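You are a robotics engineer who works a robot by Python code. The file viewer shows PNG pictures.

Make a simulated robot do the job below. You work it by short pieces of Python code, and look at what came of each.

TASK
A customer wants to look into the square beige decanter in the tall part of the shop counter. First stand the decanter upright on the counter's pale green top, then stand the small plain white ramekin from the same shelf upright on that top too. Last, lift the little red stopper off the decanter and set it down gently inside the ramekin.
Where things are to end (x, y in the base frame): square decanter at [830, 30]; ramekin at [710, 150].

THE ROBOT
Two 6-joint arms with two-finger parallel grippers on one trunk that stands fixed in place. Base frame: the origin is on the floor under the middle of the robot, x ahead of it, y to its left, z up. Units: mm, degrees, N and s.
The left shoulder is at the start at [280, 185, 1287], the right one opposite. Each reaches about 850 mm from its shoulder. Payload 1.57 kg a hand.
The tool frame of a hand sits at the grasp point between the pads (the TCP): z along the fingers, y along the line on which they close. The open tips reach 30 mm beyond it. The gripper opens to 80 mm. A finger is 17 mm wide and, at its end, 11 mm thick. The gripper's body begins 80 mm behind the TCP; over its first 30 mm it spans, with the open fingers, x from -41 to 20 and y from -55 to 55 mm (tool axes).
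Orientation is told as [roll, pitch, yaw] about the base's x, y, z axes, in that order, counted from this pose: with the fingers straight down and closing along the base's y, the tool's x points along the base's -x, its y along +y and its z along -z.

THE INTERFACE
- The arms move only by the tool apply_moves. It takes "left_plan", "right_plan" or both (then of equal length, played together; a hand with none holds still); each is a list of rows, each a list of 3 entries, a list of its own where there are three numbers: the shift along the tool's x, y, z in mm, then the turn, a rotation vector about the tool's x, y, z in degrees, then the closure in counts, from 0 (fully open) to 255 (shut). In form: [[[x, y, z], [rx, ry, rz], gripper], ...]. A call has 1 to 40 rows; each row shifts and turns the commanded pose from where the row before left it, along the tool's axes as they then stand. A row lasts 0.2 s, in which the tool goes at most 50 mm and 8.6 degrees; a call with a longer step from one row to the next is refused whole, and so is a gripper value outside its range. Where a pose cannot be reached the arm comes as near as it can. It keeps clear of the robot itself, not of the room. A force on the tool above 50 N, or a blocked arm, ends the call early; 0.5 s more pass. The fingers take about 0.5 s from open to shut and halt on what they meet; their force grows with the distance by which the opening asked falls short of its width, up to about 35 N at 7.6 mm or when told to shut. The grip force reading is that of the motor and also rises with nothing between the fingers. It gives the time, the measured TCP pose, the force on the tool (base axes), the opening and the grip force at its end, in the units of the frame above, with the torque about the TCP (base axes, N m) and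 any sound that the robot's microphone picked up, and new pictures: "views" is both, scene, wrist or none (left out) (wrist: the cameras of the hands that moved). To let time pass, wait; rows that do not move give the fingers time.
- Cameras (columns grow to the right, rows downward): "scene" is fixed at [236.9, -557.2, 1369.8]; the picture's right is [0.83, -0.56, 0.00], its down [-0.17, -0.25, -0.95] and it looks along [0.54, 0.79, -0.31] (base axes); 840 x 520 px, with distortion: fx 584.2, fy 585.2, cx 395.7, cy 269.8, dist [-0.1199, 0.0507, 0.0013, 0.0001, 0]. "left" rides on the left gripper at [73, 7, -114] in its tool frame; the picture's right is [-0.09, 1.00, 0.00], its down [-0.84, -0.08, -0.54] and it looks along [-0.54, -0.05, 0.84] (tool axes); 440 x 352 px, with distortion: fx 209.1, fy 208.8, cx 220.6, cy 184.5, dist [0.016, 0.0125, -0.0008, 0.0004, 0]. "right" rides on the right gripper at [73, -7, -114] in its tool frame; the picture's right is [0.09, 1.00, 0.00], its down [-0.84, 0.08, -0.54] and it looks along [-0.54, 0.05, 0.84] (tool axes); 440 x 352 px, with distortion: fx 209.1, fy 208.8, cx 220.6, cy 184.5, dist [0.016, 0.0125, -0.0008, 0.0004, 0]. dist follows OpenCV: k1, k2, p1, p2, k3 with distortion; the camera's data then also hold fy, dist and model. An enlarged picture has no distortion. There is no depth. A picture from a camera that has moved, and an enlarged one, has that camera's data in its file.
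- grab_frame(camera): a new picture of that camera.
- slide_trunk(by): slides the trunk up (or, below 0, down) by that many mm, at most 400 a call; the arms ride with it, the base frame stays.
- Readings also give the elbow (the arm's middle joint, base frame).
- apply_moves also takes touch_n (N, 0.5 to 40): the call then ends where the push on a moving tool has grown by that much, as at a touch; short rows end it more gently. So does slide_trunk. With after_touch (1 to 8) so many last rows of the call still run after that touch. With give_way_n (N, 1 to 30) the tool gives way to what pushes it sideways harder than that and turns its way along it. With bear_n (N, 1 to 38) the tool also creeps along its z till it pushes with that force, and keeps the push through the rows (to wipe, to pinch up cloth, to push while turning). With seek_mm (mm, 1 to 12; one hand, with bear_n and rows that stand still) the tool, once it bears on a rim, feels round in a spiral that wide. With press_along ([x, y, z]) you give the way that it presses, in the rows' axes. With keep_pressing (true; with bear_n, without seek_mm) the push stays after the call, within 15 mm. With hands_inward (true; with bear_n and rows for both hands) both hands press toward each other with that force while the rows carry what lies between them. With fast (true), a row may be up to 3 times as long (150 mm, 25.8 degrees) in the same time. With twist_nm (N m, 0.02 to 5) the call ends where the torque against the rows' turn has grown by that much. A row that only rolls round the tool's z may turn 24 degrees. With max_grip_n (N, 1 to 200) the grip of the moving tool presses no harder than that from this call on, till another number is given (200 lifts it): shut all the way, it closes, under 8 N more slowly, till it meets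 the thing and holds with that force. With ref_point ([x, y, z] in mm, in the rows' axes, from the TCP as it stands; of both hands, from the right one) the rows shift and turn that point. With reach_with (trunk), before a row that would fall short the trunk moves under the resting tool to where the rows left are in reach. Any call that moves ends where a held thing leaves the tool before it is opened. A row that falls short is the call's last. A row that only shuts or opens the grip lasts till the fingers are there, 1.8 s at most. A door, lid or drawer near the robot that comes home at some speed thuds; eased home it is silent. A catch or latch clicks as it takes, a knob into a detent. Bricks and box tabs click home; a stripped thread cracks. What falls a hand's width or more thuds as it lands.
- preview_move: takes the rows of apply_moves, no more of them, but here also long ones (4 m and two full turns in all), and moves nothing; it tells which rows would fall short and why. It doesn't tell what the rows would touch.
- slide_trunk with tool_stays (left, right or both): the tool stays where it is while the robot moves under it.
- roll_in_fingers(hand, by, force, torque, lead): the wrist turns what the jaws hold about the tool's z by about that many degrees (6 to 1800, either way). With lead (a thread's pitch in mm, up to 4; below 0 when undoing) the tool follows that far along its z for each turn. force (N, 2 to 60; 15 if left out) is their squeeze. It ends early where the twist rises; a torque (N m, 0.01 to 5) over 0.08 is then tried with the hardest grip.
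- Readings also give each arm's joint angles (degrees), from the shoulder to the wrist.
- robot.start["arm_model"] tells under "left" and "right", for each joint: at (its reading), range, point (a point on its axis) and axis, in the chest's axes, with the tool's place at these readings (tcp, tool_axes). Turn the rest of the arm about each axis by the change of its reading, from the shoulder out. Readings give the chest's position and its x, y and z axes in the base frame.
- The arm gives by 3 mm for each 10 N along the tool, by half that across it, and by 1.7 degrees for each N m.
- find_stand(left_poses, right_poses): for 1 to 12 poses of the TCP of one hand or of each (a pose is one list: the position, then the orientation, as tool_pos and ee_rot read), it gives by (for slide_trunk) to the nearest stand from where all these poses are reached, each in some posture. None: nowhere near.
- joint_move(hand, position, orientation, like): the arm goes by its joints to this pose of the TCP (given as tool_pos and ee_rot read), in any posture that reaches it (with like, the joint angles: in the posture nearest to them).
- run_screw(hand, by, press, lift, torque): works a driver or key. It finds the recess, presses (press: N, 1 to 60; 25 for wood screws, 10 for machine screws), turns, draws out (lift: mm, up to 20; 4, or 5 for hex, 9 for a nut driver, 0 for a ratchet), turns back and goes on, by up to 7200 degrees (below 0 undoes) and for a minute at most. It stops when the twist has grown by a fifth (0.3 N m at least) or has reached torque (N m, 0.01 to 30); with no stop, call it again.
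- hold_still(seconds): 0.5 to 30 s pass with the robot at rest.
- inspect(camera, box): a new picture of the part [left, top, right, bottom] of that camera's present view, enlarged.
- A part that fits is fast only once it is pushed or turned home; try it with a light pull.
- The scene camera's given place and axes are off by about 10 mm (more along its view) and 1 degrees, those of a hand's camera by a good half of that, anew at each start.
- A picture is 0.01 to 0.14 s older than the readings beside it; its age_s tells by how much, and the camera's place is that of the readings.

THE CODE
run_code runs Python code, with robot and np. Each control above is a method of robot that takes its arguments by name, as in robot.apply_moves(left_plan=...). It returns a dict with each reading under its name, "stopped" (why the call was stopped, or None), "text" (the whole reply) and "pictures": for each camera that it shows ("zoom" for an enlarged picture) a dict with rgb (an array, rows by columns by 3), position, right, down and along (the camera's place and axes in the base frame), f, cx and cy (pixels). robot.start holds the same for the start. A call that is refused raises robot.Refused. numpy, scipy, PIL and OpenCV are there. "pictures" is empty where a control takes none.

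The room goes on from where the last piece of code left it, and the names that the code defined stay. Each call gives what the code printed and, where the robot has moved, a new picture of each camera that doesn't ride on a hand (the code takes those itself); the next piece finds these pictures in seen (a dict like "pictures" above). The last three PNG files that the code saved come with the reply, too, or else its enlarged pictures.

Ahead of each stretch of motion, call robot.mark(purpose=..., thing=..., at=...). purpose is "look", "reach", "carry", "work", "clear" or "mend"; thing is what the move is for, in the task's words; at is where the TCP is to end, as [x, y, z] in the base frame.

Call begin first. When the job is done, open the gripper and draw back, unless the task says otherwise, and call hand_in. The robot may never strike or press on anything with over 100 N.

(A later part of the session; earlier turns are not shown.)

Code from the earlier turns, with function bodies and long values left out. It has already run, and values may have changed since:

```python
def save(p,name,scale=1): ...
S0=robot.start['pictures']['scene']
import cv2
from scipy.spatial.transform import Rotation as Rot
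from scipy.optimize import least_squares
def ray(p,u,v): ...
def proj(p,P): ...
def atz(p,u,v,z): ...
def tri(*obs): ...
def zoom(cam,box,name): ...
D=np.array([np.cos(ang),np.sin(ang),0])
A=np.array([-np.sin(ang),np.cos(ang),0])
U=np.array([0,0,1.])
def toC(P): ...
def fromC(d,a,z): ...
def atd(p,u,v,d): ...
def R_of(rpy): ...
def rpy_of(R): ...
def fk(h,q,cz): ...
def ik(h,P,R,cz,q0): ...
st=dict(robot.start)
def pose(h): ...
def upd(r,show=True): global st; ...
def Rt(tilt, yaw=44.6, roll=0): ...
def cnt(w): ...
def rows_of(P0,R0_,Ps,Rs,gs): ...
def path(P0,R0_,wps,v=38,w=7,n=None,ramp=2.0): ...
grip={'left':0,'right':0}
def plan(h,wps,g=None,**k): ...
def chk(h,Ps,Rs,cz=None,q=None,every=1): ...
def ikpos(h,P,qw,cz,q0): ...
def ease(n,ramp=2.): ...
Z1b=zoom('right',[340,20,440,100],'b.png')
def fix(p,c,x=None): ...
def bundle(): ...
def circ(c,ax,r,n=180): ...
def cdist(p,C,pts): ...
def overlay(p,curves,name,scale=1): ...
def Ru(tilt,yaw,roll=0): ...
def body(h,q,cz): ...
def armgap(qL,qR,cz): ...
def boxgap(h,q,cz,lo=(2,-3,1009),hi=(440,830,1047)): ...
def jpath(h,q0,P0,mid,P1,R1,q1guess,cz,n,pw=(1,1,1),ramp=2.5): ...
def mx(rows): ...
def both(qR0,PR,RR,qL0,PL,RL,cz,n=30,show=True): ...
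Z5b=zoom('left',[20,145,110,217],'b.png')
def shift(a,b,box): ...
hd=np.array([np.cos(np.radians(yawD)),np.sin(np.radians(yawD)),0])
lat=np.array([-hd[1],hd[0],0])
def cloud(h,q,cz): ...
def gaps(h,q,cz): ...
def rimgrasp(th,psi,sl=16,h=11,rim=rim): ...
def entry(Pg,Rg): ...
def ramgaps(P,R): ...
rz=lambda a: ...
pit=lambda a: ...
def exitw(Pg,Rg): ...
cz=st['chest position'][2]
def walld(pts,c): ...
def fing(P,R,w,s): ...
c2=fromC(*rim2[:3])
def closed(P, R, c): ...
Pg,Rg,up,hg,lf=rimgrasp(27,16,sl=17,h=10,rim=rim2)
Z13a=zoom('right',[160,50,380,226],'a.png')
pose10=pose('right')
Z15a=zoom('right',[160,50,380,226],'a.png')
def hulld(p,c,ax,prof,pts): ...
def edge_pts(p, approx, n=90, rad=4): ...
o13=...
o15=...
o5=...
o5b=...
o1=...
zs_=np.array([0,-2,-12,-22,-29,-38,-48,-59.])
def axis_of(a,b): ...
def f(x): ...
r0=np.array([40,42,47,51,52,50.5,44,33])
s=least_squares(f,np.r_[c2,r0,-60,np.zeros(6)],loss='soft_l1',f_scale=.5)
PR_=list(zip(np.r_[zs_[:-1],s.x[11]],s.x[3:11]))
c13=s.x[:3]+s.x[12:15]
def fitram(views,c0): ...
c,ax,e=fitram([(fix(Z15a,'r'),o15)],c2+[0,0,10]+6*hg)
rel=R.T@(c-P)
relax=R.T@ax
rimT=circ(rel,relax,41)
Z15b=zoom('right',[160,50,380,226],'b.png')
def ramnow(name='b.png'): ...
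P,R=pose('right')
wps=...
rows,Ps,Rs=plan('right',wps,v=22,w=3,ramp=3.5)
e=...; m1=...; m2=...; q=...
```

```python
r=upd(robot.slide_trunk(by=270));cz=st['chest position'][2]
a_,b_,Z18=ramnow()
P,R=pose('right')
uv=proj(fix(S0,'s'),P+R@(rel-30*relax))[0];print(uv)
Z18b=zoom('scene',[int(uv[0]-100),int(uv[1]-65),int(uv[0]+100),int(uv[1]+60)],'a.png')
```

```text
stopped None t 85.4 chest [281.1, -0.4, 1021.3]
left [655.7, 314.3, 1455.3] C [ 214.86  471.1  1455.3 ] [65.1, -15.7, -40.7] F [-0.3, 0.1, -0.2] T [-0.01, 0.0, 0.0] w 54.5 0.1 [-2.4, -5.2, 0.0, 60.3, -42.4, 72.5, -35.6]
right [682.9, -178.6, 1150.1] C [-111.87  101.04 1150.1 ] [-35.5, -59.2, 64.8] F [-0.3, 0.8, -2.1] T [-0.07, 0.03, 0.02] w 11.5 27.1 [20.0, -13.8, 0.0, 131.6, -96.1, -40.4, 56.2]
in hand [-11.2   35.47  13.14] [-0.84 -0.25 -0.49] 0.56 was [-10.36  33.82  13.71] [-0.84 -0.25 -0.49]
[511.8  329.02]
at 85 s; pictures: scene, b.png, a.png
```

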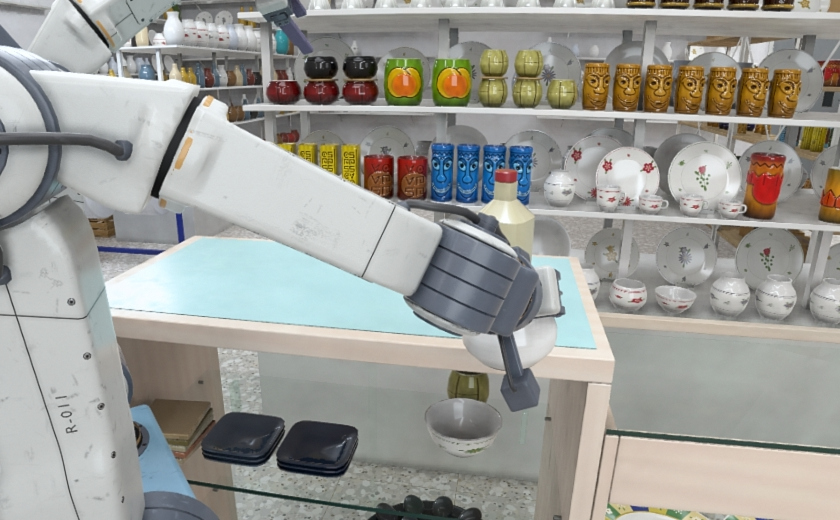

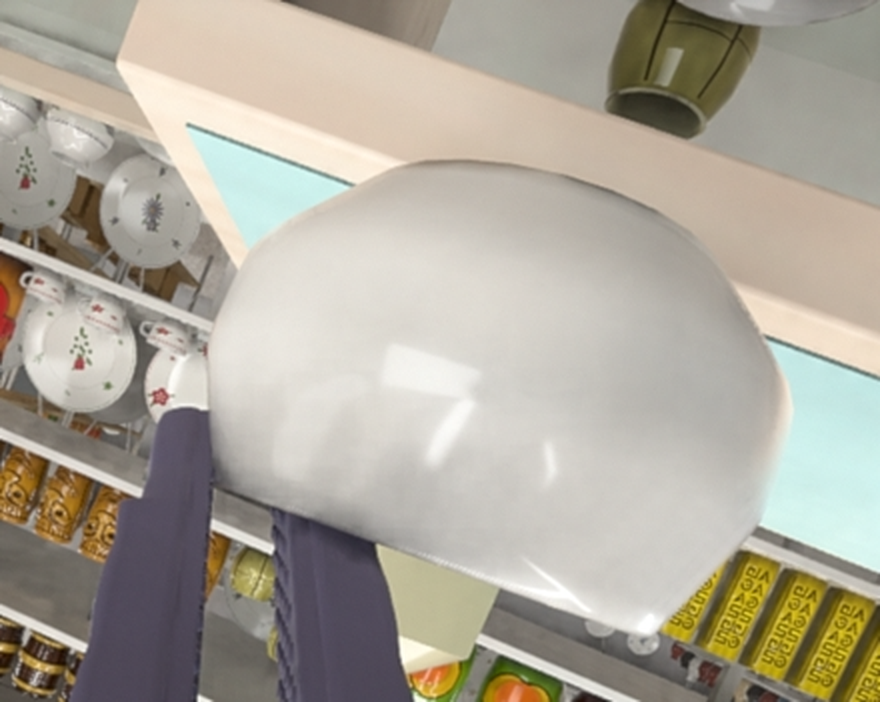

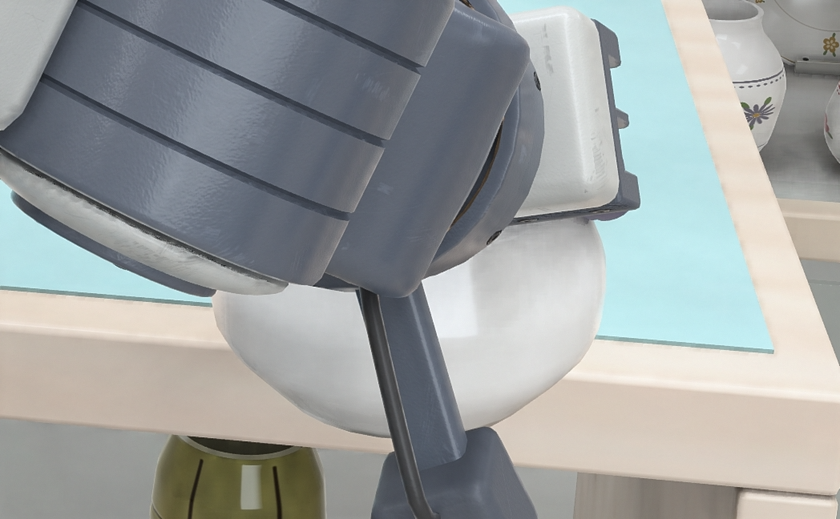

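```python
rel=np.array([-10.4,34.6,13.6])
P,R=pose('right');a0=R@relax;v=np.cross(a0,U);Rl=Rot.from_rotvec(v/np.linalg.norm(v)*np.arcsin(np.linalg.norm(v))).as_matrix()@R
Rpl=rz(22)@Rl;ztop=1047.5
Ppl=np.array([710,150,ztop+61.3])-Rpl@rel;print(Ppl,toC(Ppl))
wps=[(fromC(-10,215,1150),rz(12)@Rl),(Ppl+[0,0,27]-25*D-8*A,Rpl),(Ppl+[0,0,9],Rpl)]
rows,Ps,Rs=plan('right',wps,v=24,w=3,ramp=3);q=st['right_joint angles'];dec=np.array([831,30.])
for p,r_ in zip(Ps,Rs):
    q,e=ik('right',p,r_,cz,q);cl=np.vstack(list(cloud('right',q,cz).values())+[fing(p,r_,27,-1),circ(p+r_@(rel-30*relax),U,52)])
    gd=round(np.linalg.norm(cl[:,:2]-dec,axis=1).min()-52);print(toC(p).round(),q.round(),round(e,1),gaps('right',q,cz)['top'],gd,round(armgap(st['left_joint angles'],q,cz)));assert gd>25 and e<1
assert 'every row' in robot.preview_move(right_plan=rows)['text']
r=upd(robot.apply_moves(right_plan=rows))
a_,b_,Z19=ramnow();P,R=pose('right');print('axis',R@b_,'rim centre',P+R@a_)
assert not r['stopped'] and np.linalg.norm(a_-rel)<4
Ps=[P-[0,0,z] for z in np.arange(1.5,16.6,1.5)]
r=upd(robot.apply_moves(right_plan=rows_of(P,R,Ps,[R]*len(Ps),[255]*len(Ps)),touch_n=2.5))
a_,b_,Z20=ramnow();P,R=pose('right');print('axis',R@b_,'rim centre',P+R@a_)
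```

```text
[ 729.    117.05 1115.38] [ 128.55  279.18 1115.38]
[-110.  104. 1150.] [ 20. -14.   0. 132. -96. -40.  56.] 0.0 (208, 'body') 122 240
[-104.  114. 1150.] [ 18. -14.   0. 132. -97. -39.  58.] 0.0 (204, 'body') 116 240
[ -94.  129. 1150.] [ 14. -15.   0. 132. -98. -37.  60.] 0.0 (197, 'body') 107 240
[ -80.  147. 1150.] [ 10. -16.   0. 132. -99. -35.  62.] 0.0 (188, 'body') 97 240
[ -66.  164. 1150.] [   5.  -16.    0.  132. -100.  -33.   65.] 0.0 (178, 'body') 88 240
[ -50.  181. 1150.] [   1.  -16.    0.  131. -102.  -31.   68.] 0.0 (169, 'body') 80 240
[ -34.  196. 1150.] [  -4.  -15.    0.  130. -103.  -29.   71.] 0.0 (159, 'body') 73 240
[ -17.  210. 1150.] [  -8.  -13.    0.  128. -105.  -27.   74.] 0.0 (149, 'body') 68 240
[   2.  223. 1150.] [ -11.  -11.    0.  126. -106.  -25.   76.] 0.0 (139, 'body') 63 240
[  21.  234. 1149.] [ -14.   -9.    0.  124. -105.  -24.   76.] 0.0 (128, 'body') 57 240
[  41.  245. 1149.] [ -17.   -6.    0.  122. -105.  -23.   76.] 0.0 (117, 'cam') 50 240
[  61.  254. 1147.] [ -20.   -3.    0.  119. -104.  -22.   76.] 0.0 (101, 'cam') 46 240
[  82.  263. 1145.] [ -22.    0.    0.  116. -104.  -22.   76.] 0.0 (86, 'cam') 45 240
[ 102.  271. 1143.] [ -23.    3.    0.  113. -104.  -22.   76.] 0.0 (73, 'cam') 49 240
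[ 118.  276. 1134.] [ -25.    6.    0.  111. -101.  -20.   74.] 0.0 (61, 'cam') 51 240
[ 126.  278. 1127.] [-26.   8.   0. 111. -98. -20.  71.] 0.0 (52, 'cam') 51 240
[ 129.  279. 1124.] [-26.   8.   0. 110. -97. -19.  70.] 0.0 (49, 'cam') 52 240
stopped None t 89.4 chest [281.1, -0.4, 1021.3]
left [655.8, 314.4, 1455.7] C [ 215.   471.1 1455.7] [65.1, -15.7, -40.7] F [0.2, -0.1, 0.2] T [0.01, 0.01, -0.04] w 54.5 0.1 [-2.4, -5.1, 0.0, 60.1, -42.4, 72.6, -35.7]
right [726.6, 118.1, 1124.7] C [ 127.58  281.62 1124.7 ] [-27.2, -56.5, 79.5] F [-0.5, -0.4, -1.7] T [-0.09, -0.01, -0.01] w 11.5 26.9 [-26.5, 7.8, 0.0, 110.4, -98.8, -18.8, 71.5]
in hand [-10.63  33.39  13.07] [-0.84 -0.26 -0.48] 0.29 was [-10.4  34.6  13.6] [-0.84 -0.25 -0.49]
axis [0.01 0.01 1.  ] rim centre [ 708.43  150.24 1118.72]
stopped stopped in row 11 (right hand): the force on the tool changed by as much as was asked; the commanded pose now lies on the row's line, as far along as the tool got t 92.0 chest [281.1, -0.3, 1021.2]
left [655.7, 314.4, 1455.8] C [ 214.93  471.17 1455.8 ] [65.1, -15.7, -40.7] F [0.3, -0.4, -0.9] T [-0.02, -0.03, 0.0] w 54.5 0.0 [-2.4, -5.1, 0.0, 60.1, -42.4, 72.6, -35.7]
right [729.3, 118.0, 1112.6] C [ 129.43  279.65 1112.6 ] [-26.8, -56.5, 79.4] F [0.5, 0.6, -0.6] T [0.01, 0.0, -0.02] w 11.5 27.2 [-26.2, 8.7, 0.0, 111.6, -92.9, -18.9, 65.3]
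in hand [-9.9  33.64 11.17] [-0.84 -0.26 -0.48] 0.26 was [-10.4  34.6  13.6] [-0.84 -0.25 -0.49]
axis [0.01 0.01 1.  ] rim centre [ 709.59  148.57 1106.98]
at 92 s; pictures: scene, b.png
```

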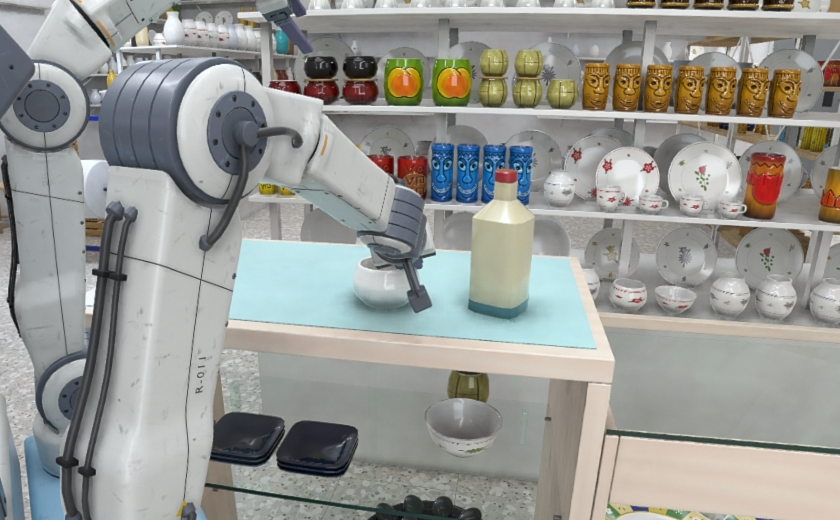

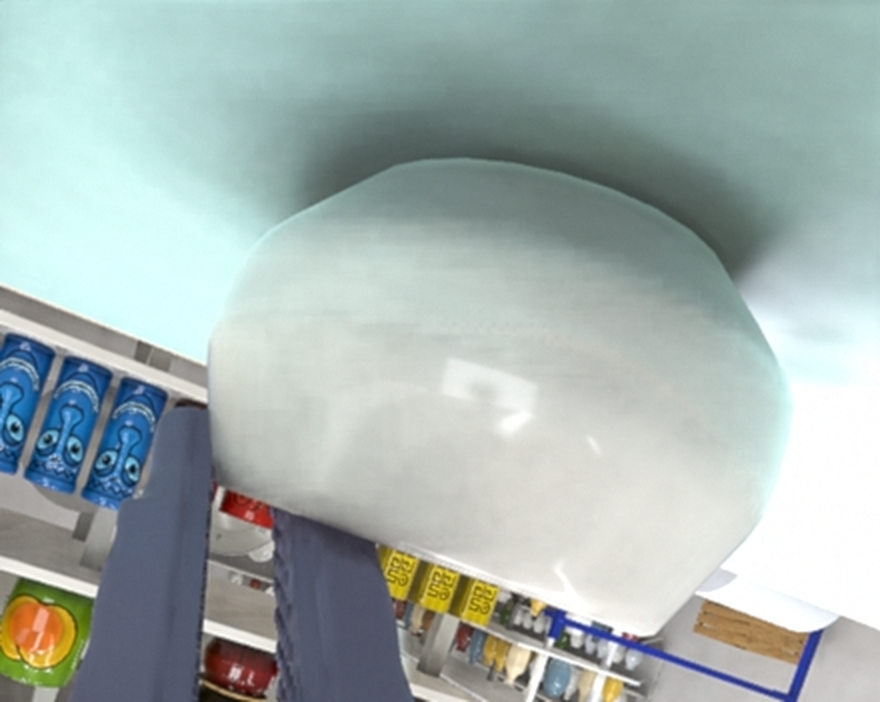

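```python
P,R=pose('right');cr=P+R@np.array([-10.2,34,12.6])
hz=R[:,2]-R[:,1]*0;hh=np.cross(R[:,1],U);hh/=np.linalg.norm(hh);hh*=np.sign(hh@R[:,2]);upw=np.cross(hh,R[:,1]);upw*=np.sign(upw[2])
Ps=[P,P+2*hh+1.5*upw,P+3*hh+6*upw,P+2*hh+14*upw,P+24*upw,P+31*upw];gs=[cnt(19),cnt(23),cnt(23),cnt(23),cnt(23),cnt(23)]
for p,w in zip(Ps,(19,23,23,23,23,23)): print([round(walld(fing(p,R,w,s),cr).min(),1) for s in (1,-1)],fing(p,R,w,1)[:,2].min().round())
robot.mark(purpose='clear',thing='small plain white ramekin',at=Ps[-1].round().tolist())
r=upd(robot.apply_moves(right_plan=rows_of(P,R,Ps,[R]*len(Ps),gs),views='wrist'));grip['right']=gs[-1]
save(r['pictures']['right'],'r.png',2)
Z21=zoom('right',[160,10,380,186],'a.png');overlay(fix(Z21,'r'),[circ(cr+z*U,U,r_) for z,r_ in PR_],'a.png',2)
```

```text
[np.float64(1.5), np.float64(1.3)] 1086.0
[np.float64(4.2), np.float64(3.7)] 1087.0
[np.float64(8.4), np.float64(4.6)] 1091.0
[np.float64(12.3), np.float64(6.0)] 1099.0
[np.float64(16.2), np.float64(11.0)] 1108.0
[np.float64(20.8), np.float64(17.1)] 1115.0
stopped None t 93.9 chest [281.1, -0.4, 1021.3]
left [655.7, 314.4, 1455.8] C [ 214.93  471.17 1455.8 ] [65.1, -15.7, -40.7] F [0.3, 0.6, -0.6] T [-0.03, 0.01, 0.01] w 54.5 0.1 [-2.4, -5.1, 0.0, 60.1, -42.4, 72.6, -35.7]
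right [722.5, 122.6, 1143.4] C [ 127.82  287.7  1143.4 ] [-27.1, -56.6, 79.5] F [-0.2, 0.7, -0.4] T [0.01, -0.01, 0.01] w 22.6 0.1 [-27.5, 6.3, 0.0, 108.6, -108.6, -18.8, 82.5]
at 94 s; pictures: scene, r.png, a.png
```

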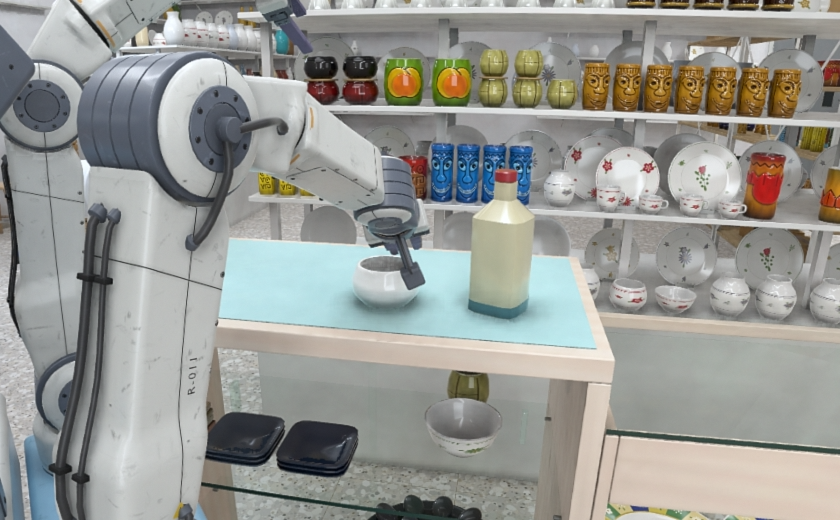

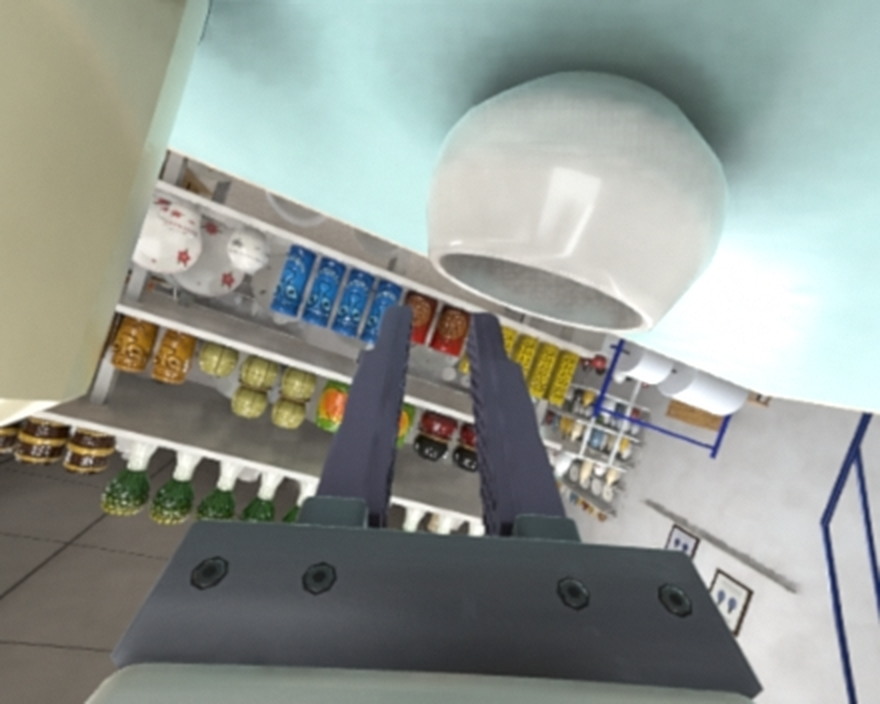

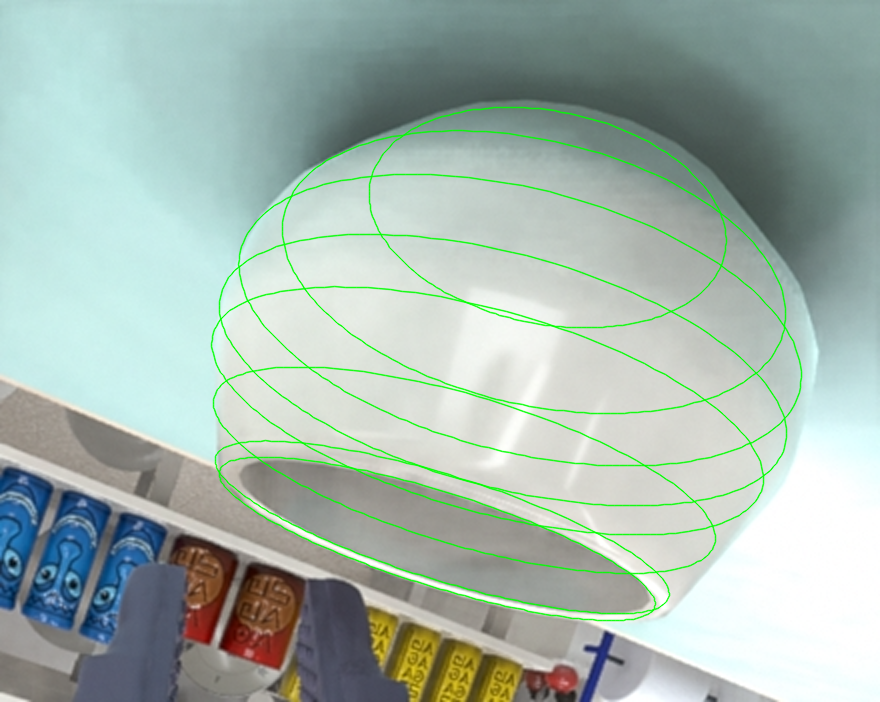

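```python
Z22=zoom('scene',[440,130,580,216],'b.png')
cap=np.array([830.9,30.3,1236.5])
Rst=Rt(82,21);Pst=cap+[0,0,3.0]-30*Rst[:,2]+0.8*hd;print(Pst)
robot.mark(purpose='reach',thing='little red stopper',at=Pst.round().tolist())
r=upd(robot.slide_trunk(by=165));assert not r['stopped']
r=upd(robot.slide_trunk(by=110,tool_stays='right'));cz=st['chest position'][2]
P,R=pose('right');Phov=Pst+[0,0,27]
a=jpath('right',st['right_joint angles'],P,[(P+Phov)/2+[0,0,4]],Phov,Rst,[-21,50,0,35,0,90,0],cz,14,pw=(-2,1,-2),ramp=2)
for p,r_,q in zip(*a): print(p.round(),rpy_of(r_).round(),q.round())
rows=rows_of(P,R,a[0],a[1],[cnt(50)]*14);print(mx(rows));print(robot.preview_move(right_plan=rows)['text'])
```

```text
[ 827.75   29.09 1269.21]
stopped None t 96.7 chest [280.2, 0.2, 1185.7]
left [656.1, 314.7, 1621.5] C [ 215.42  471.11 1621.5 ] [65.0, -15.7, -40.6] F [0.9, 0.0, -0.1] T [-0.01, 0.01, 0.02] w 54.5 0.1 [-2.3, -5.2, 0.0, 60.3, -42.3, 72.5, -35.6]
right [722.9, 122.9, 1308.2] C [ 128.31  287.63 1308.2 ] [-27.0, -56.7, 79.5] F [0.4, -0.2, 0.2] T [0.0, 0.01, 0.03] w 22.6 0.0 [-27.5, 6.3, 0.0, 108.5, -108.8, -18.8, 82.6]
stopped None t 98.8 chest [280.7, -0.7, 1295.5]
left [657.0, 313.7, 1731.3] C [ 215.36  469.76 1731.3 ] [65.1, -15.7, -40.6] F [-0.6, 0.3, -0.4] T [0.01, -0.02, 0.02] w 54.5 0.1 [-2.4, -5.1, 0.0, 60.3, -42.4, 72.4, -35.5]
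right [723.0, 123.1, 1307.7] C [ 128.53  287.71 1307.7 ] [-27.0, -56.7, 79.5] F [-0.2, 0.6, 1.1] T [0.0, 0.01, 0.01] w 22.6 0.0 [-27.5, 15.6, 0.0, 120.3, -51.3, -23.0, 21.9]
[ 725.  121. 1308.] [-27. -56.  78.] [-28.  15.   0. 120. -49. -21.  21.]
[ 732.  115. 1308.] [-25. -54.  72.] [-30.  15.   0. 119. -43. -14.  18.]
[ 741.  107. 1307.] [-23. -50.  64.] [-31.  15.   0. 116. -36.  -6.  15.]
[ 749.   99. 1307.] [-20. -47.  56.] [-32.  16.   0. 112. -29.   3.  12.]
[ 758.   92. 1307.] [-16. -43.  49.] [-32.  17.   0. 107. -23.  11.  10.]
[ 767.   84. 1306.] [-13. -39.  43.] [-31.  19.   0. 101. -17.  20.   8.]
[ 776.   76. 1306.] [-10. -35.  37.] [-30.  22.   0.  95. -13.  28.   6.]
[ 784.   68. 1305.] [ -7. -30.  32.] [-29.  25.   0.  88.  -9.  37.   4.]
[ 793.   60. 1304.] [ -5. -25.  29.] [-27.  28.   0.  81.  -6.  46.   3.]
[ 802.   52. 1302.] [ -3. -21.  26.] [-26.  32.   0.  73.  -3.  54.   2.]
[ 810.   45. 1301.] [ -1. -16.  24.] [-24.  36.   0.  65.  -1.  63.   1.]
[ 819.   37. 1298.] [ -0. -12.  22.] [-23.  41.   0.  55.  -0.  71.   1.]
[ 826.   31. 1297.] [-0. -9. 21.] [-22.  46.   0.  48.  -0.  78.   0.]
[ 828.   29. 1296.] [-0. -8. 21.] [-21.  47.   0.  45.  -0.  80.   0.]
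(np.float64(11.8), np.float64(6.8))
every row is in reach
at 99 s; pictures: scene, b.png
```

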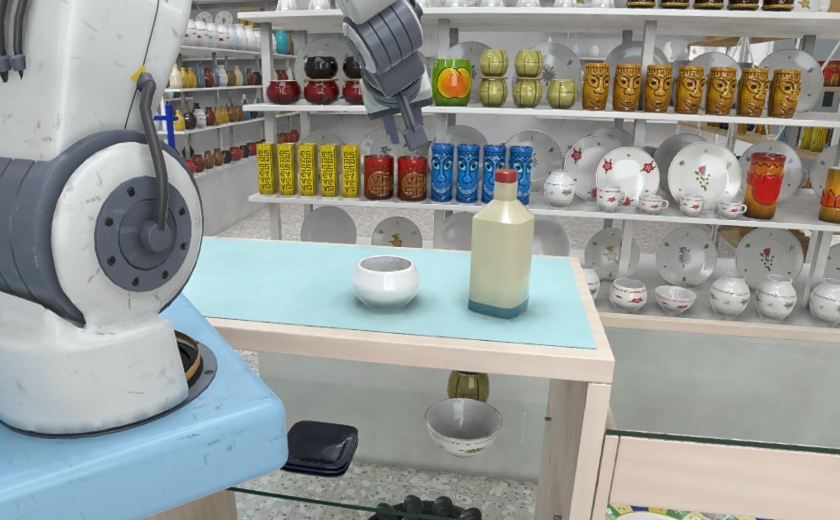

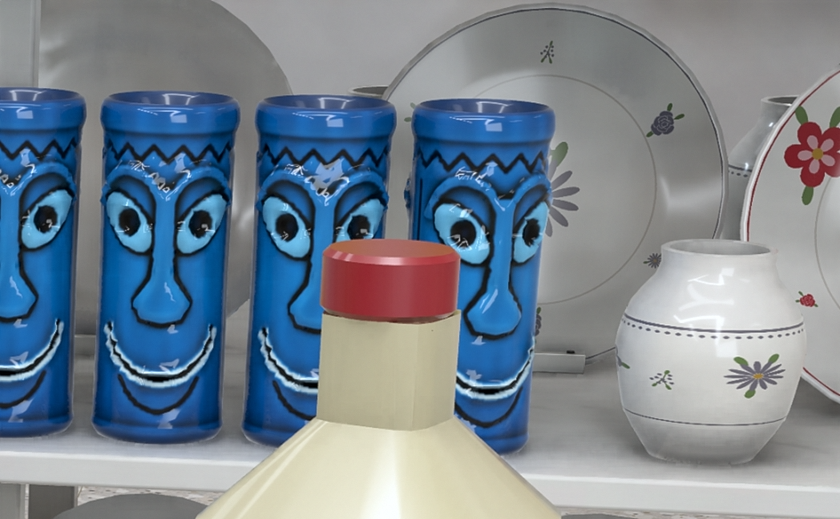

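```python
Z23=zoom('scene',[316,238,456,324],'c.png')
r=upd(robot.apply_moves(right_plan=rows,views='wrist'));grip['right']=cnt(50);pose11=pose('right')
Z24a=zoom('right',[160,110,280,206],'a.png');Z24b=zoom('scene',[440,130,580,216],'b.png')
cur=[circ(cap+[0,0,15.5],U,14),circ(cap+[0,0,.5],U,15.7)]
overlay(fix(Z24a,'r'),cur,'a.png',2);overlay(fix(Z24b,'s'),cur,'b.png',1)
overlay(fix(Z23,'s'),[circ(cr,U,37.8),circ(cr-61.3*U,U,32.6)],'c.png',1)
P,R=pose11;print('tips',proj(fix(Z24b,'s'),[P+R@[sx*8.5,sy*25,30] for sy in (1,-1) for sx in (-1,1)]),cr)
```

```text
stopped None t 102.1 chest [280.7, -0.7, 1295.4]
left [657.7, 312.7, 1731.1] C [ 215.16  468.56 1731.1 ] [65.1, -15.7, -40.6] F [-0.2, -0.2, 1.1] T [0.0, -0.04, 0.01] w 54.5 0.1 [-2.4, -5.0, 0.0, 60.0, -42.3, 72.5, -35.7]
right [827.2, 28.8, 1296.2] C [ 136.51  147.4  1296.2 ] [0.0, -7.8, 21.1] F [-0.2, -0.9, 0.5] T [0.0, 0.04, -0.02] w 49.4 0.0 [-21.4, 46.7, 0.0, 45.4, -0.1, 80.0, 0.3]
tips [[317.37 166.65]
 [285.59 183.72]
 [515.16 183.2 ]
 [485.46 201.12]] [ 710.17  149.85 1106.44]
at 102 s; pictures: scene, a.png, b.png, c.png
```

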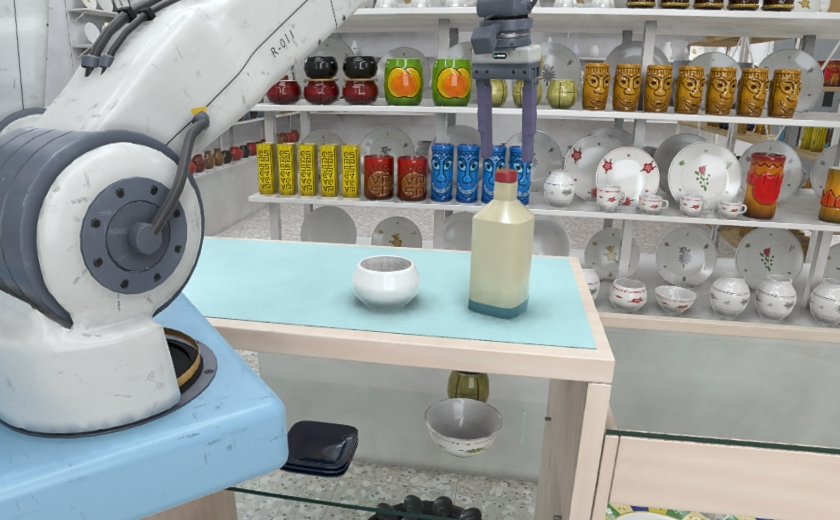

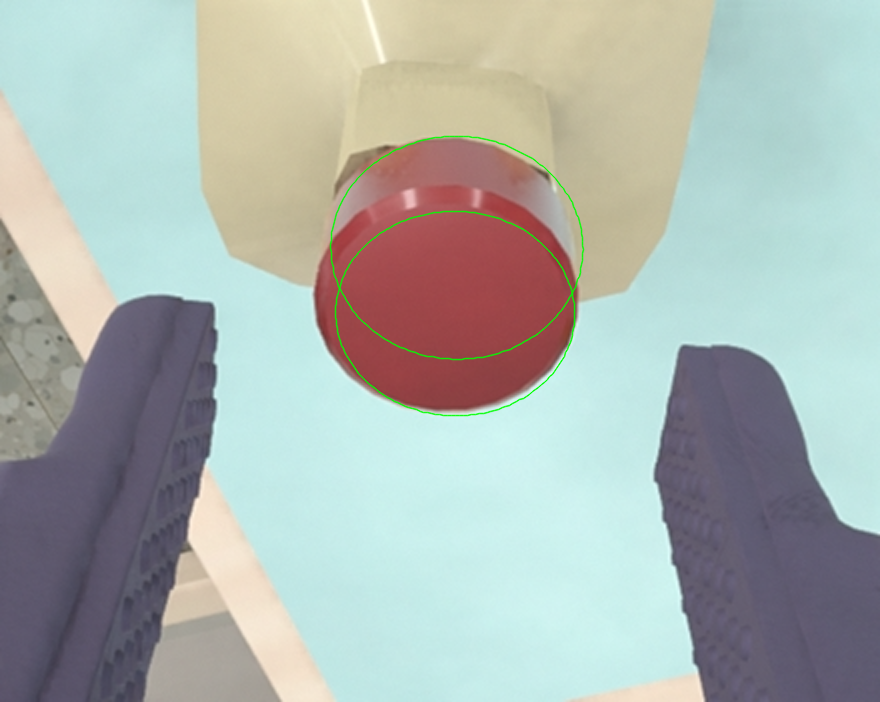

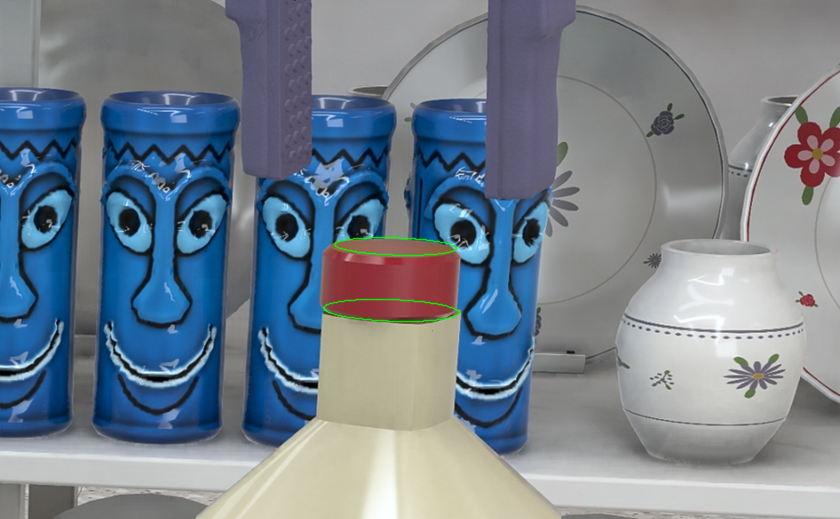

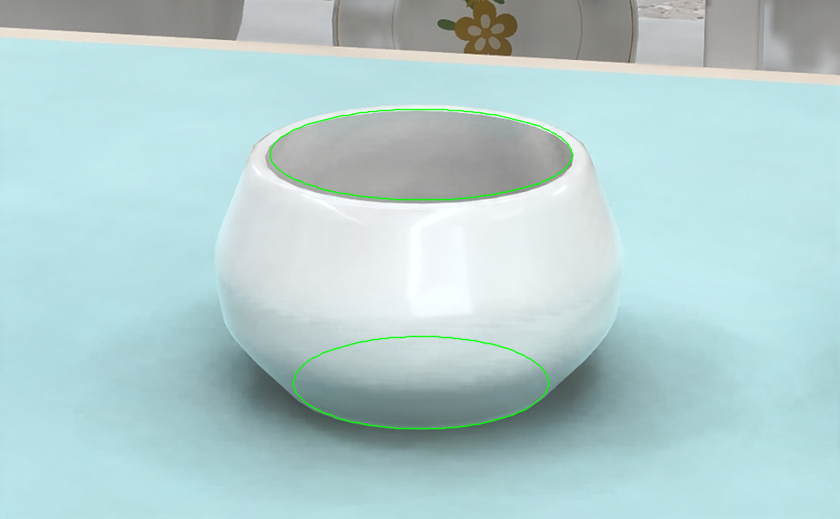

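```python
Pst2=Pst-1.0*lat-0.5*hd-[0,0,1.2]
rows,Ps,Rs=plan('right',[(Pst2,Rst)],v=10,ramp=1.5)
rows[-1][2]=int(cnt(42));rows+=[[[0,0,0],[0,0,0],255]]
r=upd(robot.apply_moves(right_plan=rows,max_grip_n=20));grip['right']=255
Z25b=zoom('scene',[440,130,580,216],'a.png');pose12=pose('right')
assert not r['stopped'] and 29<r['right_grip_width']<33
robot.mark(purpose='carry',thing='little red stopper',at=[708,148,1100])
P,R=pose12
rows,Ps,Rs=plan('right',[(P+[0,0,33],R)],v=8,ramp=2)
r=upd(robot.apply_moves(right_plan=rows,views='wrist'));pose13=pose('right');save(r['pictures']['right'],'r.png',2)
Z26b=zoom('scene',[440,120,580,206],'b.png');Z26a=robot.inspect(camera='right',box=[170,110,270,190])['pictures']['zoom']
```

```text
stopped None t 104.8 chest [280.8, -0.6, 1295.4]
left [657.7, 312.8, 1731.0] C [ 215.23  468.63 1731.  ] [65.1, -15.7, -40.6] F [0.2, 0.7, -0.4] T [0.0, 0.01, 0.0] w 54.5 0.2 [-2.4, -5.0, 0.0, 60.0, -42.4, 72.5, -35.7]
right [826.9, 27.9, 1268.3] C [ 135.66  146.97 1268.3 ] [0.0, -7.9, 20.6] F [-0.2, -0.1, 1.0] T [-0.01, 0.0, 0.0] w 30.6 20.9 [-21.3, 46.5, 0.0, 51.3, -0.1, 74.3, 0.7]
stopped None t 106.7 chest [280.7, -0.7, 1295.5]
left [657.7, 312.8, 1731.1] C [ 215.23  468.63 1731.1 ] [65.1, -15.7, -40.6] F [-0.1, -0.8, -0.8] T [0.02, 0.03, 0.02] w 54.5 0.2 [-2.4, -5.0, 0.0, 60.0, -42.4, 72.5, -35.7]
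right [827.9, 26.5, 1302.6] C [ 135.39  145.27 1302.6 ] [0.0, -7.9, 20.6] F [0.1, -0.5, -0.2] T [0.0, 0.01, 0.0] w 30.6 20.5 [-21.3, 46.7, 0.0, 44.5, -0.1, 80.9, 0.7]
at 107 s; pictures: scene, a.png, r.png, b.png
```

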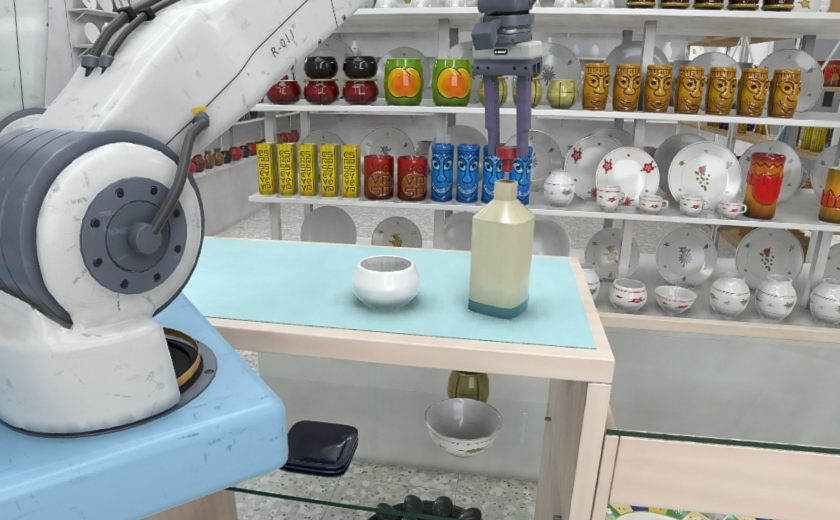

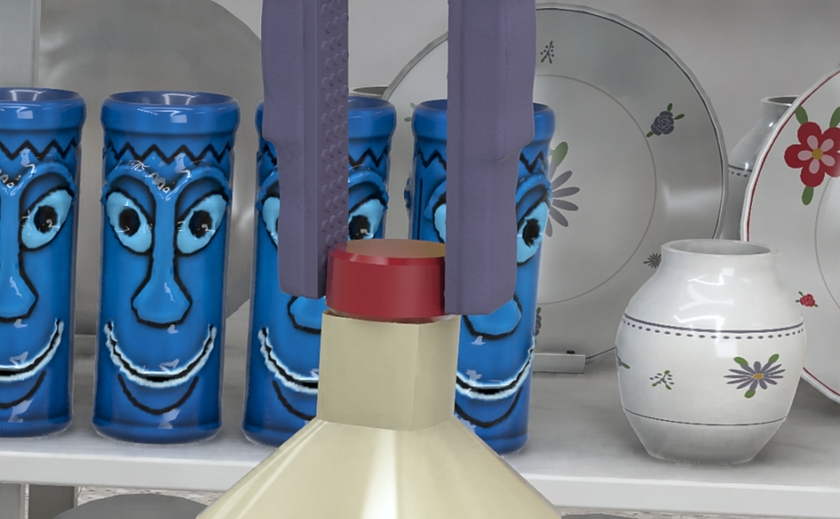

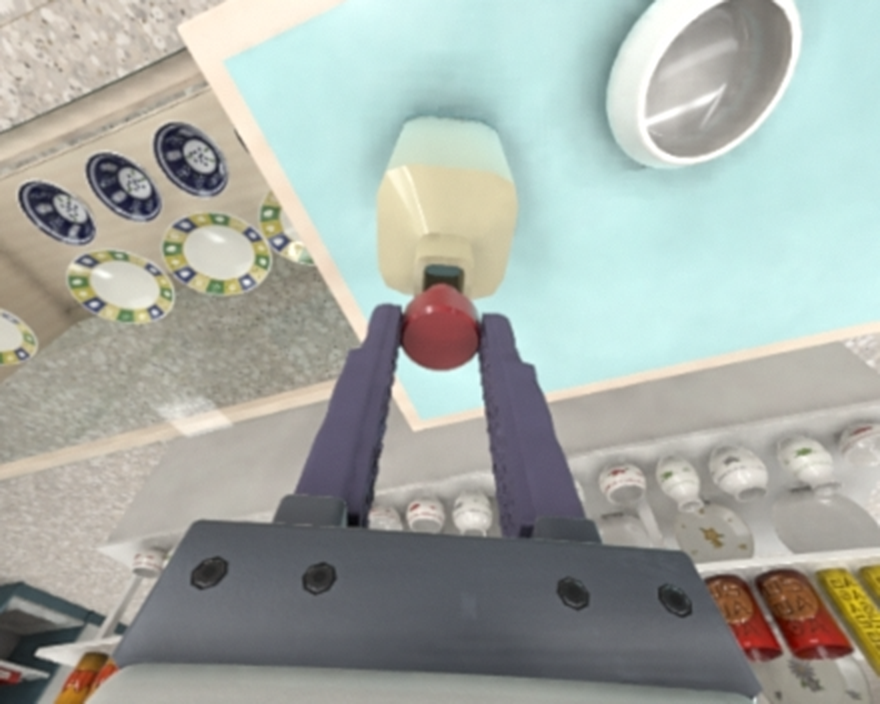

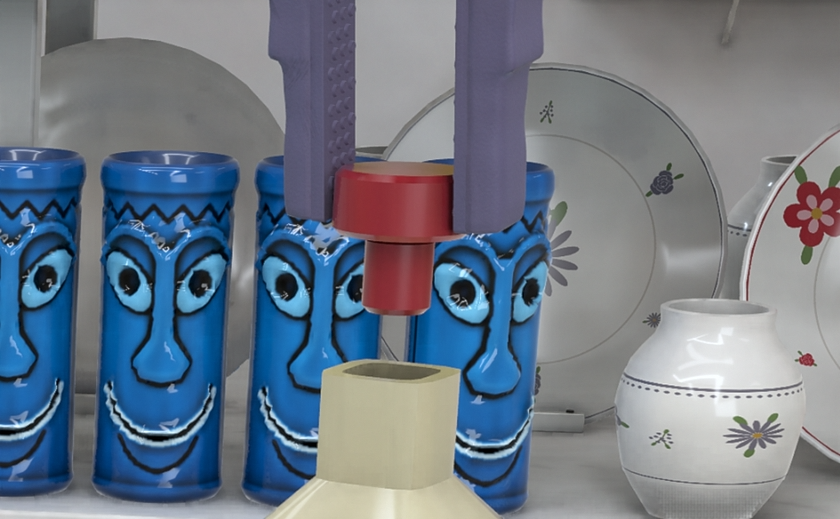

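```python
P,R=pose('right');Rf=rz(12)@R;hf=rz(12)@hd
Pf=np.array([709.6,149.6,0])-2.5*hf
wps=[(P+(Pf-P)*[.42,.42,0]+[0,0,-8],rz(5)@R),(P+(Pf-P)*[.93,.93,0]+[0,0,-90],rz(11)@R),(Pf+[0,0,1165],Rf),(Pf+[0,0,1113],Rf)]
rows,Ps,Rs=plan('right',wps,v=24,ramp=4);q=st['right_joint angles']
for p,r_ in zip(Ps,Rs):
    q,e=ik('right',p,r_,cz,q);print(p.round(),q.round(),round(e,1),round(armgap(st['left_joint angles'],q,cz)))
assert 'every row' in robot.preview_move(right_plan=rows)['text']
r=upd(robot.apply_moves(right_plan=rows))
Z27a=zoom('right',[130,90,310,234],'a.png');save(Z27a,'a.png',2);Z27b=zoom('scene',[316,228,456,314],'b.png')
```

```text
[ 826.   29. 1303.] [-21.  47.   0.  44.  -0.  81.   1.] 0.0 228
[ 820.   35. 1302.] [-22.  46.   0.  46.  -0.  80.   1.] 0.0 227
[ 810.   45. 1301.] [-24.  44.   0.  50.  -0.  78.   1.] 0.0 225
[ 796.   59. 1299.] [-25.  42.   0.  54.  -0.  76.   2.] 0.0 222
[ 780.   75. 1295.] [-28.  40.   0.  58.  -0.  74.   2.] 0.0 218
[ 765.   90. 1288.] [-30.  39.   0.  62.  -0.  72.   3.] 0.0 213
[ 751.  104. 1276.] [-32.  38.   0.  65.  -1.  69.   4.] 0.0 208
[ 739.  116. 1261.] [-34.  38.   0.  69.  -1.  65.   5.] 0.0 204
[ 729.  127. 1243.] [-35.  38.   0.  72.  -1.  62.   6.] 0.0 199
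[ 720.  136. 1224.] [-36.  39.   0.  75.  -1.  59.   6.] 0.0 195
[ 713.  142. 1203.] [-37.  40.   0.  77.  -1.  55.   6.] 0.0 191
[ 709.  147. 1181.] [-38.  41.   0.  79.  -1.  52.   6.] 0.0 188
[ 708.  148. 1159.] [-38.  43.   0.  81.  -1.  49.   6.] 0.0 187
[ 708.  148. 1139.] [-38.  44.   0.  82.  -1.  46.   6.] 0.0 186
[ 708.  148. 1124.] [-38.  46.   0.  82.  -1.  44.   6.] 0.0 185
[ 708.  148. 1116.] [-38.  47.   0.  83.  -1.  43.   6.] 0.0 184
[ 708.  148. 1113.] [-38.  47.   0.  83.  -1.  43.   6.] 0.0 184
stopped None t 110.7 chest [280.7, -0.6, 1295.4]
left [657.7, 312.8, 1731.1] C [ 215.23  468.63 1731.1 ] [65.1, -15.7, -40.6] F [0.6, -0.7, -0.2] T [-0.01, 0.0, 0.02] w 54.5 0.0 [-2.4, -5.0, 0.0, 60.0, -42.4, 72.5, -35.7]
right [706.5, 149.3, 1112.4] C [ 135.17  317.95 1112.4 ] [0.0, -8.0, 32.7] F [0.2, 0.7, -0.2] T [0.03, 0.01, 0.03] w 30.6 20.7 [-38.4, 47.0, 0.0, 82.9, -1.2, 42.2, 6.5]
at 111 s; pictures: scene, a.png, b.png
```

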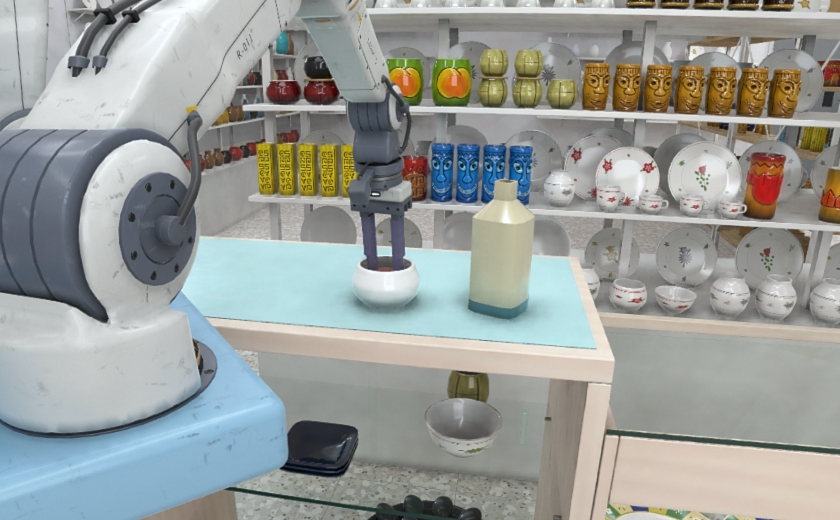

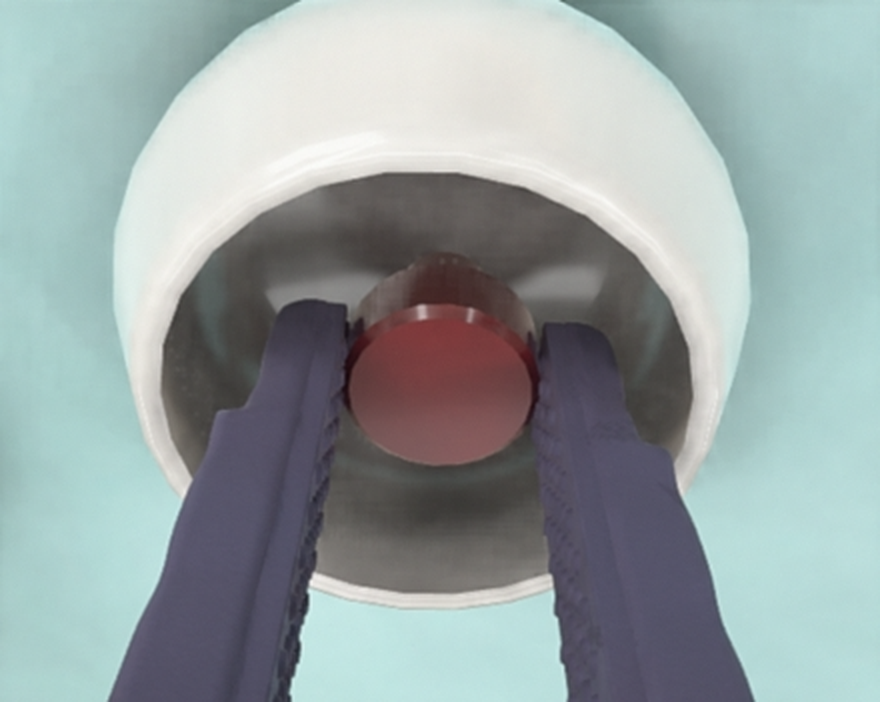

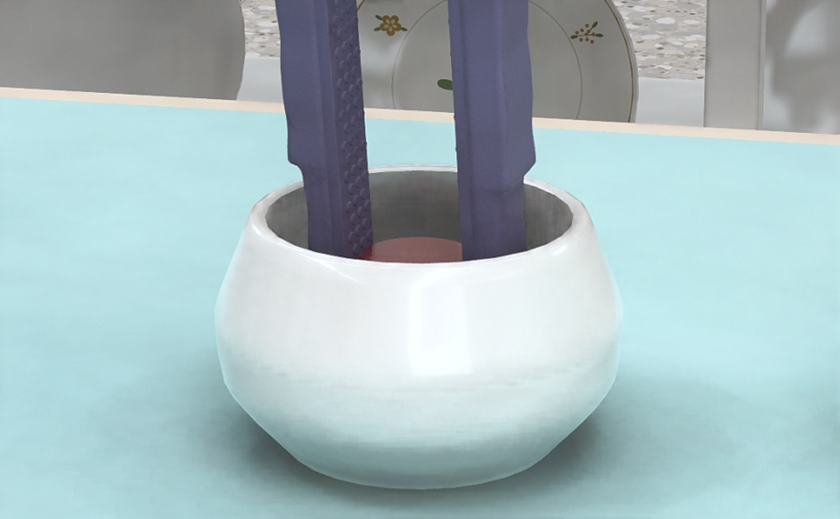

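```python
P,R=pose('right')
Ps=[P-0.8*R[:,1]-[0,0,z] for z in np.arange(1.5,19.6,1.5)]
r=upd(robot.apply_moves(right_plan=rows_of(P,R,Ps,[R]*len(Ps),[255]*len(Ps)),touch_n=2.0))
Z28a=zoom('right',[130,90,310,234],'a.png');save(Z28a,'a.png',2);Z28b=zoom('scene',[316,228,456,314],'b.png')
```

```text
stopped stopped in row 8 (right hand): the force on the tool changed by as much as was asked; the commanded pose now lies on the row's line, as far along as the tool got t 112.7 chest [280.7, -0.6, 1295.4]
left [657.6, 312.8, 1731.1] C [ 215.16  468.7  1731.1 ] [65.1, -15.7, -40.6] F [0.0, -0.1, 0.5] T [-0.03, 0.0, 0.02] w 54.5 0.0 [-2.4, -5.0, 0.0, 60.0, -42.4, 72.5, -35.7]
right [707.4, 148.2, 1103.8] C [ 135.04  316.53 1103.8 ] [0.0, -8.0, 32.7] F [-0.7, 0.9, 0.3] T [-0.04, 0.02, -0.02] w 30.6 20.4 [-38.2, 47.8, 0.0, 83.0, -1.1, 41.3, 6.3]
at 113 s; pictures: scene, a.png, b.png
```

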